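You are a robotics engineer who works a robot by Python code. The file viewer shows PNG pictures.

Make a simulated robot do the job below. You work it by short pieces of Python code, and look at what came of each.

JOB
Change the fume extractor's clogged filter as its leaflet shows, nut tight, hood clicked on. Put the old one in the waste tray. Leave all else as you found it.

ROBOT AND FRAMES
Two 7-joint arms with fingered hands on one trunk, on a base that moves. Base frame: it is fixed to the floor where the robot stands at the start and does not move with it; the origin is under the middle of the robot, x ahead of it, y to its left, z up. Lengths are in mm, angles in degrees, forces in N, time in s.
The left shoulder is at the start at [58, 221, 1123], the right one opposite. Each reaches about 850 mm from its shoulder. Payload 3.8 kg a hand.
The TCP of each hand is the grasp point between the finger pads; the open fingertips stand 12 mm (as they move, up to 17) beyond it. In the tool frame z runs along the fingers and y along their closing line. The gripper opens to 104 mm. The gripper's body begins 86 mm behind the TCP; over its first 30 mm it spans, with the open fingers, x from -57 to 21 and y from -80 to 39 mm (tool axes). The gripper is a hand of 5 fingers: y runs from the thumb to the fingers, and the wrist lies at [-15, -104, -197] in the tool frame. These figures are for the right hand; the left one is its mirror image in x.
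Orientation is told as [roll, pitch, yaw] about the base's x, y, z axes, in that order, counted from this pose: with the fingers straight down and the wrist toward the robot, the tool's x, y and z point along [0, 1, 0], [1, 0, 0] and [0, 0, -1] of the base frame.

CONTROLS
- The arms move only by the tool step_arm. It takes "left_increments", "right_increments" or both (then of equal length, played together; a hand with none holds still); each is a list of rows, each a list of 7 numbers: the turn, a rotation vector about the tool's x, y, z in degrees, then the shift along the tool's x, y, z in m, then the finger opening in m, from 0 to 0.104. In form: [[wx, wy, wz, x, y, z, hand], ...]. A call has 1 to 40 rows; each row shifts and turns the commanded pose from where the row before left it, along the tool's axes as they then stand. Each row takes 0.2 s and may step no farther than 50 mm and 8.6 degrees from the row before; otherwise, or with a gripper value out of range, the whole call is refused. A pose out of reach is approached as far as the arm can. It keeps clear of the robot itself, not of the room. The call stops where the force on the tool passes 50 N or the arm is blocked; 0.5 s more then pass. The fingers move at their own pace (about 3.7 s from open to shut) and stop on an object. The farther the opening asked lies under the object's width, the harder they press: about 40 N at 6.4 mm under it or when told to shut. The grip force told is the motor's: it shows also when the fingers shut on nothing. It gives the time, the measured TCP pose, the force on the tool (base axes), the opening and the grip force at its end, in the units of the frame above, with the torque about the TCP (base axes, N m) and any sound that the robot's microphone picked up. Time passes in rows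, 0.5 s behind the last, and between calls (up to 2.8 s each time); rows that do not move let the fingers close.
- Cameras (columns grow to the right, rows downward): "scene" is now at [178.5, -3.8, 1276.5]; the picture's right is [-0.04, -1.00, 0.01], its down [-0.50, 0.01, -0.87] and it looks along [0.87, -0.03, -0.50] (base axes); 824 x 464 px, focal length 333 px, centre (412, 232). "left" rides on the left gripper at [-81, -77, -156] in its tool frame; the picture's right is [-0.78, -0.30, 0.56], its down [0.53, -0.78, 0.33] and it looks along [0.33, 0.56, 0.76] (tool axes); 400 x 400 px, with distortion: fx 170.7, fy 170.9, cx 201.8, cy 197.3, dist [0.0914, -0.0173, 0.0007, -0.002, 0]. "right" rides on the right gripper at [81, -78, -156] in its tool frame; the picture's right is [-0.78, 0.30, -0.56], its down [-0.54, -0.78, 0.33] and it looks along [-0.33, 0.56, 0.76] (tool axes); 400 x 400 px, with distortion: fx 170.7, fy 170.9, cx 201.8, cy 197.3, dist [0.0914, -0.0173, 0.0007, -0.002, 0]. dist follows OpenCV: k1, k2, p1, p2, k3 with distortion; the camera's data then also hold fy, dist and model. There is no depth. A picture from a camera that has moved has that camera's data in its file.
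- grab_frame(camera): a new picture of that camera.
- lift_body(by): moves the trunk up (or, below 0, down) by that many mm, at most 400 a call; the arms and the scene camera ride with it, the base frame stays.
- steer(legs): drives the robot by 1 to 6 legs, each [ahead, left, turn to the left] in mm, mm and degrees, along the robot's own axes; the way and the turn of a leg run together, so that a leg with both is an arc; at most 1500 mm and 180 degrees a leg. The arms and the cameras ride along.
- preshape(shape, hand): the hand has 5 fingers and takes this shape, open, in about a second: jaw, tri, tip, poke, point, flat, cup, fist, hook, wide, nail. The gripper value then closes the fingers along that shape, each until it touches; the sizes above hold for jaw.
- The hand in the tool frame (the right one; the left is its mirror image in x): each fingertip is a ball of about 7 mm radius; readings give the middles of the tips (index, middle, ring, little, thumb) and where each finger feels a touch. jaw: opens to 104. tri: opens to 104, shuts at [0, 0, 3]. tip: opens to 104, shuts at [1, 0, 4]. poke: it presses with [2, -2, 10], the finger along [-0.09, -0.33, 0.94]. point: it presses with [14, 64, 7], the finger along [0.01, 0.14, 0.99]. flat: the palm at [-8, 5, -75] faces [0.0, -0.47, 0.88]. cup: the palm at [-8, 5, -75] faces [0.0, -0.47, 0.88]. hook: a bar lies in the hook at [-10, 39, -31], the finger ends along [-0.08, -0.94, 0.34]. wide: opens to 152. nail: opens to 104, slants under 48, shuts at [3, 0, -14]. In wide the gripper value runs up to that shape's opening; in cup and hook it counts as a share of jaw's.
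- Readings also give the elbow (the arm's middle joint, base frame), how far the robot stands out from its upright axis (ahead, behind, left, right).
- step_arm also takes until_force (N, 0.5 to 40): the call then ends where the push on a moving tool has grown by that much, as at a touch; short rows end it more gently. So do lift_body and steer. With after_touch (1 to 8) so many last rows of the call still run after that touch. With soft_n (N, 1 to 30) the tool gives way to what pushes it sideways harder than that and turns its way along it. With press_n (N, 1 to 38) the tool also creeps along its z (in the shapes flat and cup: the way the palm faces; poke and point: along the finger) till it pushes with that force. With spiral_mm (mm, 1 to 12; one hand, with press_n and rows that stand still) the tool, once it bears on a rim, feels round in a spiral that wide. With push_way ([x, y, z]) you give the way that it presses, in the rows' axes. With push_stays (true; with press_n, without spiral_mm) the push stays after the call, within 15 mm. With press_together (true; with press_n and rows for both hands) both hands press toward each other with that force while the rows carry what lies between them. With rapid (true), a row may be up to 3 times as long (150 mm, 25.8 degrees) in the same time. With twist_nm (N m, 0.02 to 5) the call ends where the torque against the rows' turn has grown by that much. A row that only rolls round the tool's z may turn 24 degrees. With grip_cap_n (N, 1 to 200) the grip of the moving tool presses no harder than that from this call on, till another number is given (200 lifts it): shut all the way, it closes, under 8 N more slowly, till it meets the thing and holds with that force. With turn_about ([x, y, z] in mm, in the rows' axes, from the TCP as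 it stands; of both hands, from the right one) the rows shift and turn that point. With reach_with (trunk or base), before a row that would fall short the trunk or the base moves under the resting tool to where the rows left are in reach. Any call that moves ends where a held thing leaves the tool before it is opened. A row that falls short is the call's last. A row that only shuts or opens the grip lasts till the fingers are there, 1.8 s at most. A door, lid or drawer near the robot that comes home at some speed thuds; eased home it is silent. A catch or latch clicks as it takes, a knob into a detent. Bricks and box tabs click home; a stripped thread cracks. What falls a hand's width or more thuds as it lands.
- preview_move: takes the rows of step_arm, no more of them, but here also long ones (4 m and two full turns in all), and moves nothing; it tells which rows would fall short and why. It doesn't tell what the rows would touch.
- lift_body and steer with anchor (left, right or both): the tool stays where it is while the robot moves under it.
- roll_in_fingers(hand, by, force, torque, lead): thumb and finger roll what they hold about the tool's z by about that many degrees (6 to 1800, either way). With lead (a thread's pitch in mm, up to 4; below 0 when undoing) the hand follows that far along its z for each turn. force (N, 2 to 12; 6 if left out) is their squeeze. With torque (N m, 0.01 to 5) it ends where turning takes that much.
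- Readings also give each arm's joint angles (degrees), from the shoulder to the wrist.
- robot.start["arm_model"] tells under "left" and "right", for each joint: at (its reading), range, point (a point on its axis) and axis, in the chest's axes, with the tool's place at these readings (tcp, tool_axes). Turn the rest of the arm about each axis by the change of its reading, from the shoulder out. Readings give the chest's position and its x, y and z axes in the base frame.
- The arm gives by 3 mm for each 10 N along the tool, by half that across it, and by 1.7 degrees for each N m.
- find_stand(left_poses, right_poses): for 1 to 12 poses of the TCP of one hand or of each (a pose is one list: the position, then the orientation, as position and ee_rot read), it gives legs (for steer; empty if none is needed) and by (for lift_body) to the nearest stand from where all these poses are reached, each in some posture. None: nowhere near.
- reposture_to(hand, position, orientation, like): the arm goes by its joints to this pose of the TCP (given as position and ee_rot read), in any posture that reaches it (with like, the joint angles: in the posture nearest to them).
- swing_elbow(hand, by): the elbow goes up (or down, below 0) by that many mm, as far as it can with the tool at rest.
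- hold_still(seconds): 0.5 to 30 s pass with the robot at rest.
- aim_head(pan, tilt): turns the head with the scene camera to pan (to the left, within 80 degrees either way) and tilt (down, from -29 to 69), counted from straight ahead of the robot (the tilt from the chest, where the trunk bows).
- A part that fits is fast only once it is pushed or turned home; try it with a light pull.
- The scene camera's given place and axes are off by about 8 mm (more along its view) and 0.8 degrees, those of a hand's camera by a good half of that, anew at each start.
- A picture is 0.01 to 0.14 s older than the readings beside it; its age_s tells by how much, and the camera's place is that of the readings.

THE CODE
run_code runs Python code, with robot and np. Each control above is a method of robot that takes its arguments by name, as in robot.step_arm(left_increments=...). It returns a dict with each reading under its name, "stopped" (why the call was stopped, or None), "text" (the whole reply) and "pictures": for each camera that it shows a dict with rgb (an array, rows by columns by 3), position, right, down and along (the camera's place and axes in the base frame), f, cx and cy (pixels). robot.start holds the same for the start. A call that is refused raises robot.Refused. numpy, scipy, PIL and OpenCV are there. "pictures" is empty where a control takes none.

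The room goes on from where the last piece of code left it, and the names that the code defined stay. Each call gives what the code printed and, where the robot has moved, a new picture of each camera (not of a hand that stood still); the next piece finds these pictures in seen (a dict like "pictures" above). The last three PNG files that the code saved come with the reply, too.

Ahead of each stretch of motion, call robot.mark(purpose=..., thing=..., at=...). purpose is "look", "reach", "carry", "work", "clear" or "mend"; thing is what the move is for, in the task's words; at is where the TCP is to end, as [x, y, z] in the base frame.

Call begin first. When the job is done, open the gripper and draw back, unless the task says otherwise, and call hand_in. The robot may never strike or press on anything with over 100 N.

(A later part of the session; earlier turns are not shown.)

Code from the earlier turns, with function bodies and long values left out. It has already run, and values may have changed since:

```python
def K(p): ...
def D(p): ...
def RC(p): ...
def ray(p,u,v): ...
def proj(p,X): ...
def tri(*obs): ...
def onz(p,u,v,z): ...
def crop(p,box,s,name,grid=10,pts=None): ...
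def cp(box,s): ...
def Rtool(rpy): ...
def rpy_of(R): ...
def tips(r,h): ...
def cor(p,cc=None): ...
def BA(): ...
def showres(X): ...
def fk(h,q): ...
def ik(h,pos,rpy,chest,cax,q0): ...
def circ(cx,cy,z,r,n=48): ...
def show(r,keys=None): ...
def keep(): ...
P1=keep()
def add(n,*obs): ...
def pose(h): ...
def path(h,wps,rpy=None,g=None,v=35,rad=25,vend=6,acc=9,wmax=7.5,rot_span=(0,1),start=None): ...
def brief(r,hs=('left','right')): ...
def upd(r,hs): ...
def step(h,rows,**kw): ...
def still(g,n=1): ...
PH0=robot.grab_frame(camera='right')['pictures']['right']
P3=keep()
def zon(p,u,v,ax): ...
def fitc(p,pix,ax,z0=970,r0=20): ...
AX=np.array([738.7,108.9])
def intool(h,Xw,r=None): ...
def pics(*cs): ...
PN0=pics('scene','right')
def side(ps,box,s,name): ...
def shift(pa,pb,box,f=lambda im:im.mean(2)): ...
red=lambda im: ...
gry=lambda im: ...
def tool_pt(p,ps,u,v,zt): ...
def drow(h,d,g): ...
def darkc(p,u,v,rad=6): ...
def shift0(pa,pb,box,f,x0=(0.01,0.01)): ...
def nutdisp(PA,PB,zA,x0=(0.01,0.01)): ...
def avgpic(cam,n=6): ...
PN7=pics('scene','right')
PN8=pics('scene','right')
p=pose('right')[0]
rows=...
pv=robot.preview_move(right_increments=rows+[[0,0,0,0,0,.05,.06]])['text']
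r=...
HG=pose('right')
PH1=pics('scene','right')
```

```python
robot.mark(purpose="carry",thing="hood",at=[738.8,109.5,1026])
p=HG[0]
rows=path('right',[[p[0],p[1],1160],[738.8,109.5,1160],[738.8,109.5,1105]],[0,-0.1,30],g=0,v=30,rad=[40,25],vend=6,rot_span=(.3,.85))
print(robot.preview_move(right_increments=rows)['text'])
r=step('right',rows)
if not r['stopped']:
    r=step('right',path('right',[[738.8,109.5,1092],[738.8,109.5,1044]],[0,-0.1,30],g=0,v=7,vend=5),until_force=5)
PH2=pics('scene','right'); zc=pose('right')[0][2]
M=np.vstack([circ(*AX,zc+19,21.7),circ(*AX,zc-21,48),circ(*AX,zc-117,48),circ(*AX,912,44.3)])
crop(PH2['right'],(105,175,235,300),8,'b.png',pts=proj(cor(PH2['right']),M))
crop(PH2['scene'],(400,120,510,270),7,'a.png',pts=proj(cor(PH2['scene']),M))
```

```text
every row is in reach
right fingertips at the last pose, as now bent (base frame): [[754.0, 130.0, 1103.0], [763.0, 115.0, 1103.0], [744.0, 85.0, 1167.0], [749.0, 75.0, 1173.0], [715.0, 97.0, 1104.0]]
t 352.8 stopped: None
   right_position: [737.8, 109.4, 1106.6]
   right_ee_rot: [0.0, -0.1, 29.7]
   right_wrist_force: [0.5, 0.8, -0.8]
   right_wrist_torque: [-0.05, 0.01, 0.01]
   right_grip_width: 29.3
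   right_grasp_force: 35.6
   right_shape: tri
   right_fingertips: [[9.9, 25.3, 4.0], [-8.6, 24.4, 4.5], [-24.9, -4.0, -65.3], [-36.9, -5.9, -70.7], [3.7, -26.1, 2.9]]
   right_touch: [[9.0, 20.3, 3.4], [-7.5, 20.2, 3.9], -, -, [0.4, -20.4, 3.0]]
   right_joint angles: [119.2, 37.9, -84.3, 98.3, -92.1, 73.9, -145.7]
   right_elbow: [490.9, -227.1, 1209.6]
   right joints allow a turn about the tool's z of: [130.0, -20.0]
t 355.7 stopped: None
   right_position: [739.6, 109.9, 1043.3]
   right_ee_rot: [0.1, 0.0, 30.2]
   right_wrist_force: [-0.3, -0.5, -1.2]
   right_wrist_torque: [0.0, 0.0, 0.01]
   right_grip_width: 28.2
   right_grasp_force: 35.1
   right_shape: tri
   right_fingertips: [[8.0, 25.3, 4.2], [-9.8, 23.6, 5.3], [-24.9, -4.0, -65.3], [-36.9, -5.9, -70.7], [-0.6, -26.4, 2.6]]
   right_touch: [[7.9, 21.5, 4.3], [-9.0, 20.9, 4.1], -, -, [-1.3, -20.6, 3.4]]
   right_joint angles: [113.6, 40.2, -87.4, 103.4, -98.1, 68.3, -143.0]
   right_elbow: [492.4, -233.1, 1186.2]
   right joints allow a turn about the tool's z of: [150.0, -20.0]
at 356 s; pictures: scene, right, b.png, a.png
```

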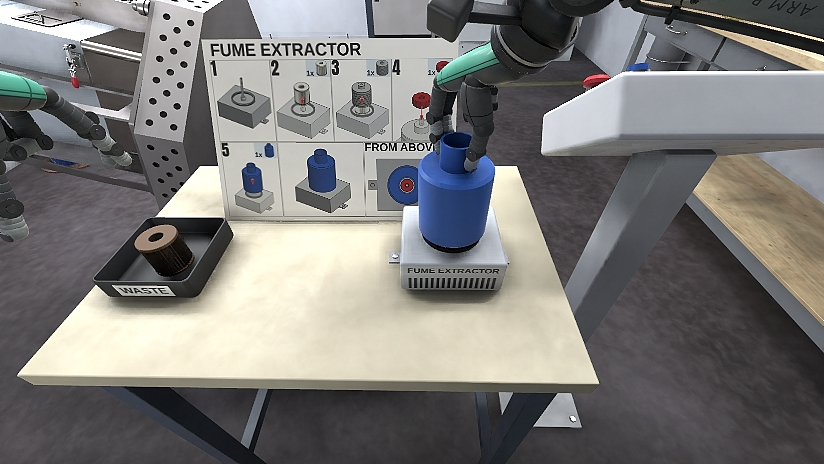

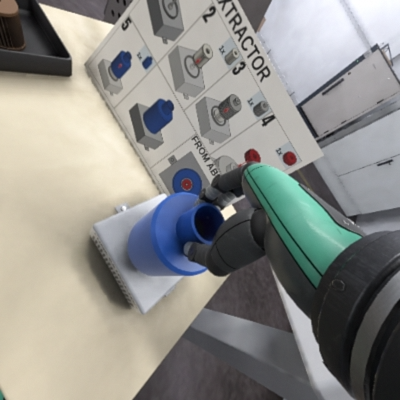

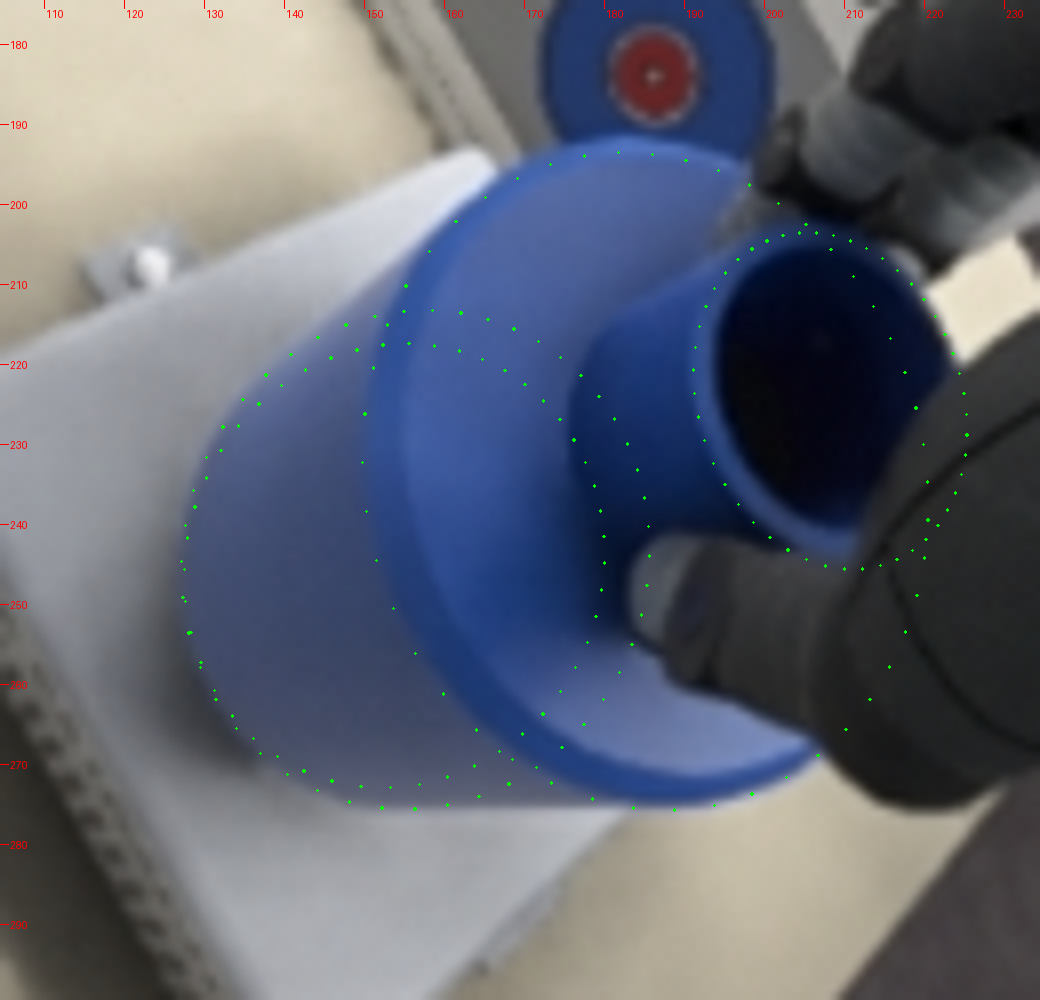

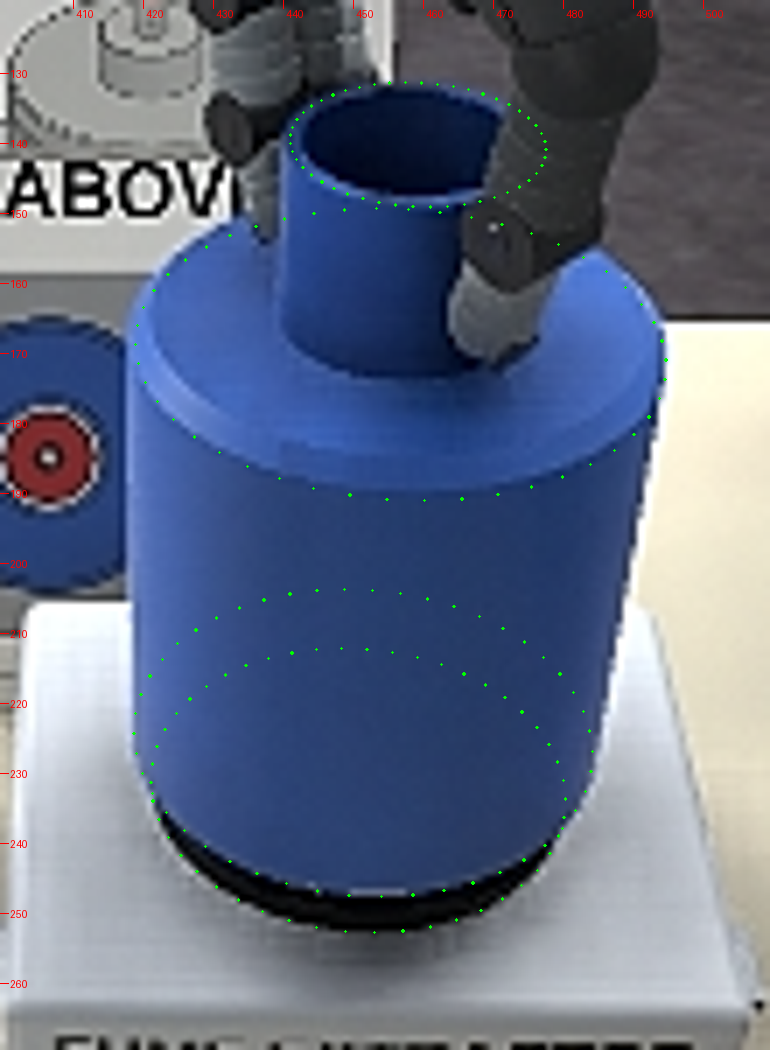

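```python
robot.mark(purpose="work",thing="hood",at=[738.8,109.5,1025])
rows=[drow('right',[-.3,-.25,-2],0)]*2+[drow('right',[0,0,-2],0)]*13
r=step('right',rows,until_force=22)
PH3=pics('scene','right')
side([PH0,PH3['right']],(115,180,235,290),6,'b.png')
side([P1['scene'],PH3['scene']],(400,130,510,270),6.5,'a.png')
```

```text
t 359.2 stopped: None
   right_position: [739.6, 108.8, 1025.3]
   right_ee_rot: [0.1, -0.7, 29.8]
   right_wrist_force: [1.9, -2.3, 19.3]
   right_wrist_torque: [-0.07, 0.12, -0.15]
   right_grip_width: 30.3
   right_grasp_force: 34.8
   right_shape: tri
   right_fingertips: [[8.8, 24.1, 4.0], [-8.8, 23.8, 4.1], [-24.9, -4.0, -65.3], [-36.9, -5.9, -70.7], [-0.4, -25.5, 3.1]]
   right_touch: [[8.5, 22.0, 4.5], [-7.2, 20.7, 4.0], -, -, [-0.5, -20.7, 3.3]]
   right_joint angles: [111.7, 41.1, -88.3, 104.9, -101.1, 66.4, -141.5]
   right_elbow: [493.6, -237.2, 1176.3]
   right joints allow a turn about the tool's z of: [150.0, -20.0]
   heard: snap
at 359 s; pictures: scene, right, b.png, a.png
```

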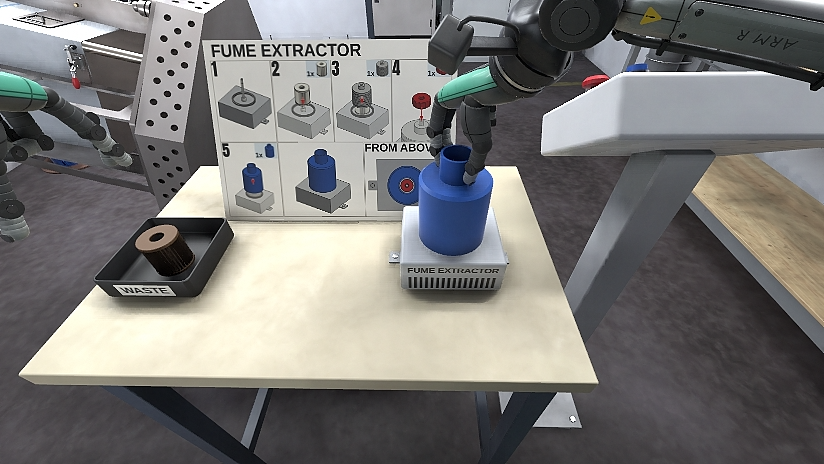

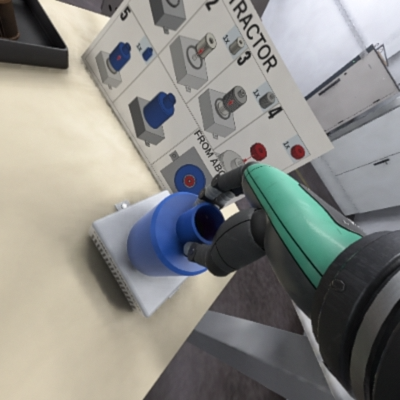

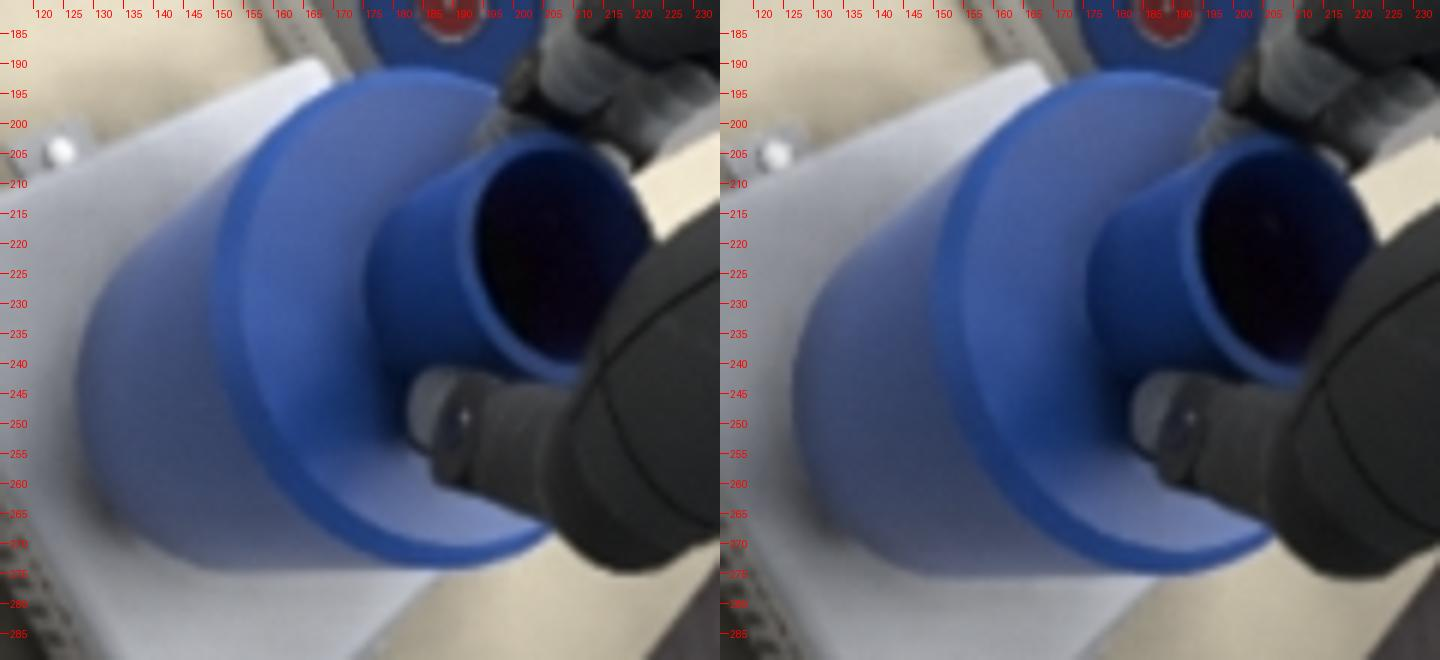

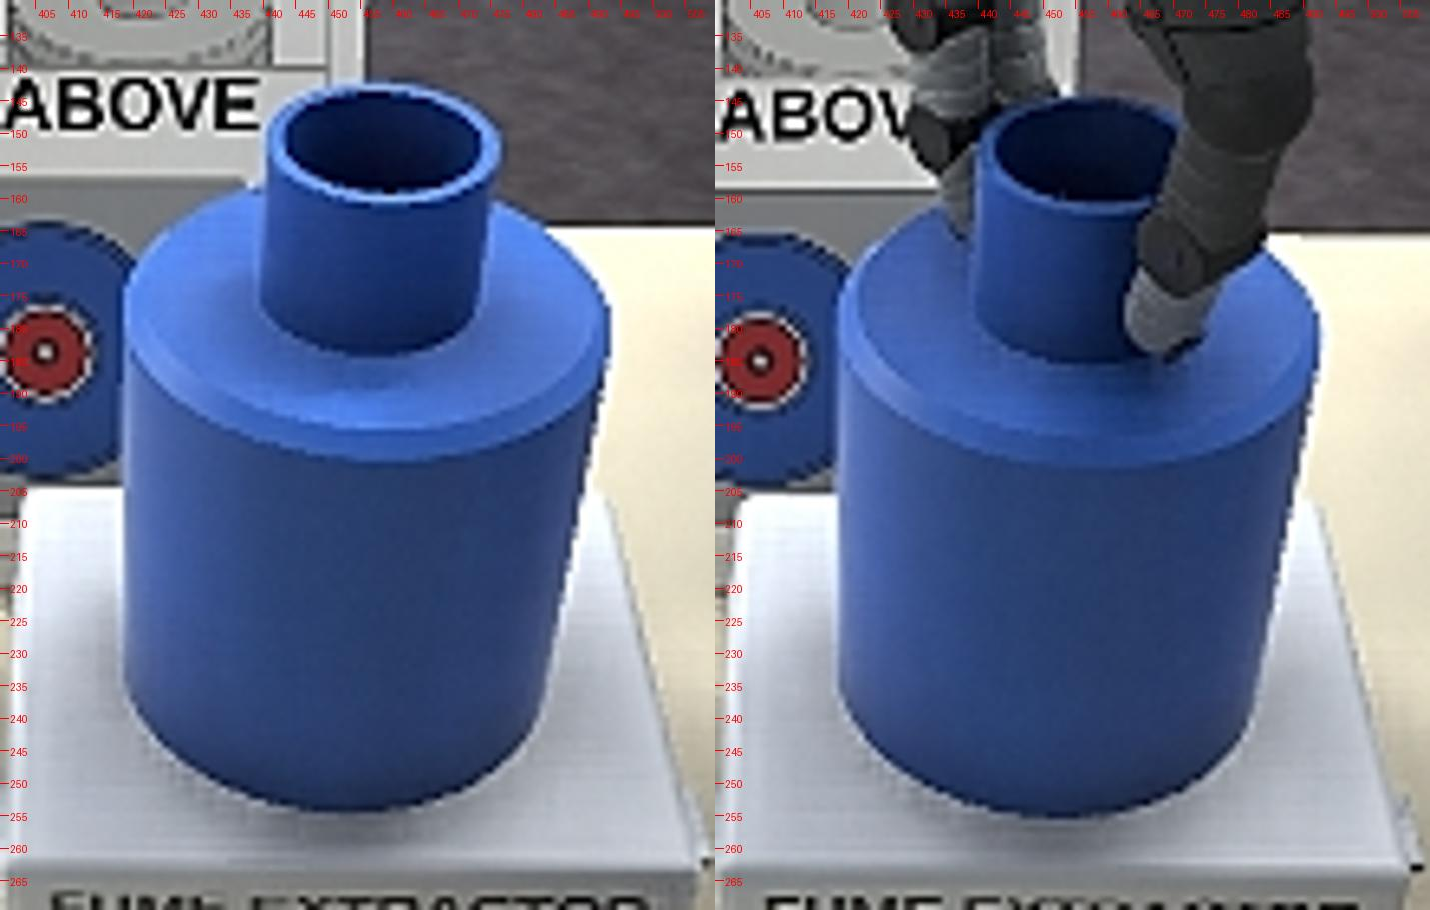

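```python
r=step('right',[drow('right',[0,0,2],0)]*5+still(0,2))
fz=r['right_mean force'][2]
k=max((19.3-fz)/10,1.2); dz=min(max((fz+4)/k,0),5); print(fz,k,dz)
if dz>.3 and r['right_position'][2]<1029:
    r=step('right',[drow('right',[0,0,dz/3],0)]*3+still(0,3))
```

```text
t 360.8 stopped: None
   right_position: [740.2, 109.3, 1027.9]
   right_ee_rot: [0.0, -0.1, 29.7]
   right_wrist_force: [1.9, -1.4, 3.3]
   right_mean force: [1.21, -1.42, 3.94]
   right_wrist_torque: [-0.03, 0.03, -0.12]
   right_grip_width: 30.2
   right_grasp_force: 34.5
   right_shape: tri
   right_fingertips: [[9.9, 24.5, 4.3], [-8.8, 23.8, 4.1], [-24.9, -4.0, -65.3], [-36.9, -5.9, -70.7], [-0.4, -25.5, 3.1]]
   right_touch: [[10.1, 21.1, 4.3], [-6.5, 20.8, 4.3], -, -, [-0.2, -21.3, 3.1]]
   right_joint angles: [111.9, 40.9, -88.2, 104.5, -100.4, 67.0, -141.9]
   right_elbow: [493.6, -239.1, 1176.8]
   right joints allow a turn about the tool's z of: [150.0, -20.0]
3.94 1.536 5
t 362.1 stopped: None
   right_position: [740.2, 109.3, 1028.4]
   right_ee_rot: [0.0, 0.1, 29.8]
   right_wrist_force: [1.3, -2.5, -4.8]
   right_mean force: [1.66, -1.65, -5.19]
   right_wrist_torque: [-0.05, 0.01, -0.11]
   right_grip_width: 30.2
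   right_grasp_force: 34.8
   right_shape: tri
   right_fingertips: [[9.9, 24.5, 4.3], [-8.8, 23.8, 4.1], [-24.9, -4.0, -65.3], [-36.9, -5.9, -70.7], [-0.4, -25.5, 3.1]]
   right_touch: [[8.3, 21.1, 4.8], [-7.6, 21.2, 4.0], -, -, [-0.3, -21.4, 3.3]]
   right_joint angles: [112.0, 40.8, -88.1, 104.5, -100.1, 67.2, -142.1]
   right_elbow: [490.8, -240.1, 1175.6]
   right joints allow a turn about the tool's z of: [150.0, -20.0]
at 362 s; pictures: scene
```

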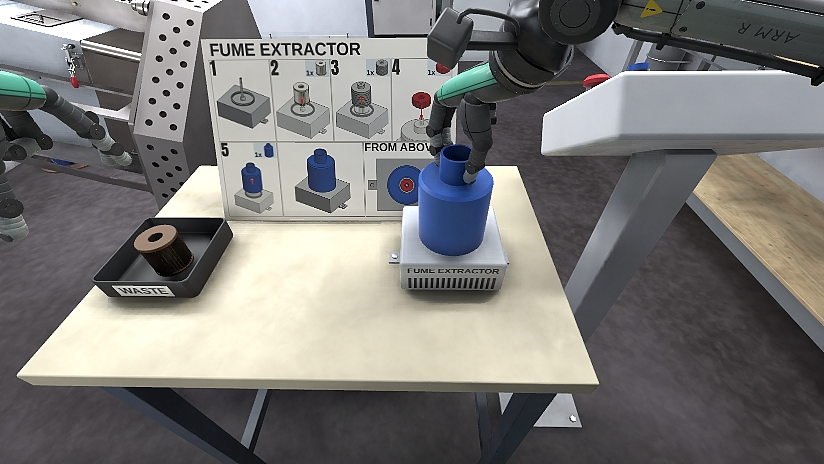

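```python
robot.mark(purpose="clear",thing="hood",at=[610,-90,1110])
r=step('right',still(62))
p=pose('right')[0]
r=step('right',path('right',[[p[0],p[1],1105],[610,-90,1110]],[0,0,5],g=104,v=30,rad=30,rot_span=(.2,1)))
PE=pics('scene')
side([P1['scene'],PE['scene']],(380,130,520,300),5,'a.png')
print('hood',shift0(P1['scene'],PE['scene'],(436,138,482,188),gry),'box',shift0(P1['scene'],PE['scene'],(405,262,490,288),gry),'tray',shift0(P1['scene'],PE['scene'],(100,280,200,300),gry),'leaflet',shift0(P1['scene'],PE['scene'],(215,40,440,135),gry))
```

```text
t 364.6 stopped: None
   right_position: [739.5, 108.8, 1027.2]
   right_ee_rot: [0.0, 0.1, 29.8]
   right_wrist_force: [0.5, 0.1, 0.4]
   right_mean force: [0.53, -0.13, -0.66]
   right_wrist_torque: [0.06, -0.02, 0.0]
   right_grip_width: 62.2
   right_grasp_force: 0.0
   right_shape: tri
   right_fingertips: [[9.2, 37.8, 3.8], [-8.5, 38.9, 3.6], [-26.1, -7.3, -56.2], [-37.6, -7.7, -63.3], [0.1, -40.1, 2.9]]
   right_joint angles: [111.9, 40.8, -88.0, 104.3, -100.1, 67.2, -142.2]
   right_elbow: [490.8, -236.6, 1177.2]
   right joints allow a turn about the tool's z of: [150.0, -20.0]
t 367.9 stopped: None
   right_position: [610.0, -90.2, 1111.4]
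   right_ee_rot: [0.1, -0.4, 5.1]
   right_wrist_force: [0.2, 0.3, -0.7]
   right_wrist_torque: [0.0, 0.02, -0.01]
   right_grip_width: 103.8
   right_grasp_force: 0.2
   right_shape: tri
   right_fingertips: [[8.8, 58.6, 2.6], [-8.1, 58.7, 4.3], [-26.1, -7.3, -56.2], [-36.5, -7.5, -60.9], [0.0, -58.8, 1.9]]
   right_joint angles: [124.1, 79.9, -77.8, 131.1, -89.9, 88.8, -132.9]
   right_elbow: [325.4, -354.4, 1162.2]
   right joints allow a turn about the tool's z of: [160.0, -30.0]
hood [-0.33548442  1.32446643] box [-0.23158044  0.75206615] tray [1.09868038 0.71230703] leaflet [0.39643163 1.63732253]
at 368 s; pictures: scene, right, a.png
```

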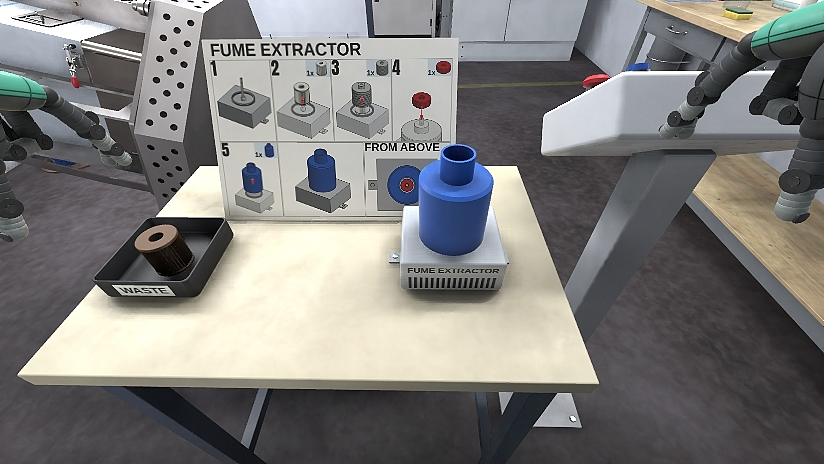

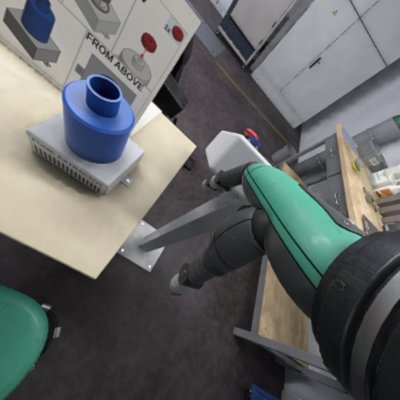

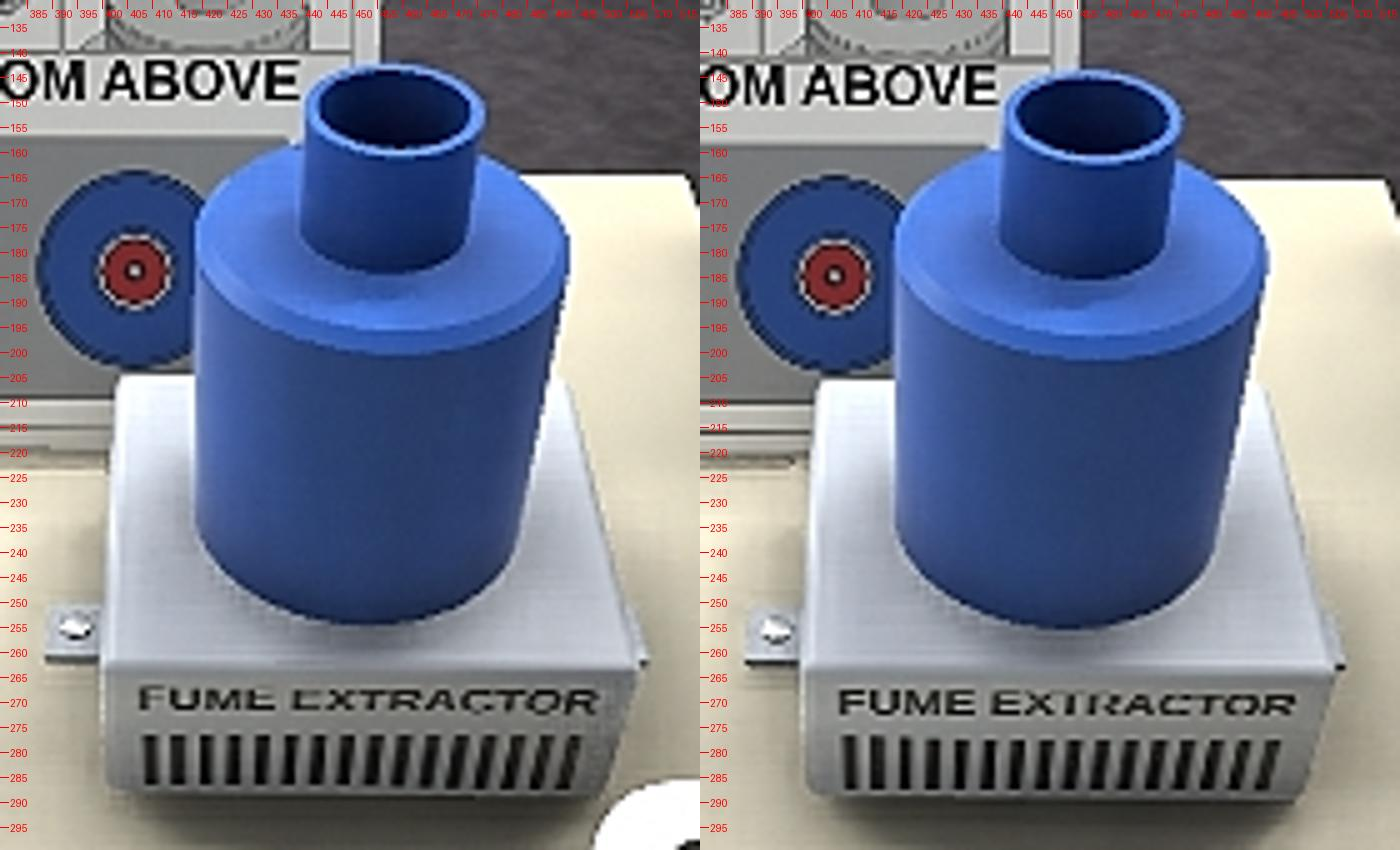

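Request:
hand_in()

```text
Handed in.
```

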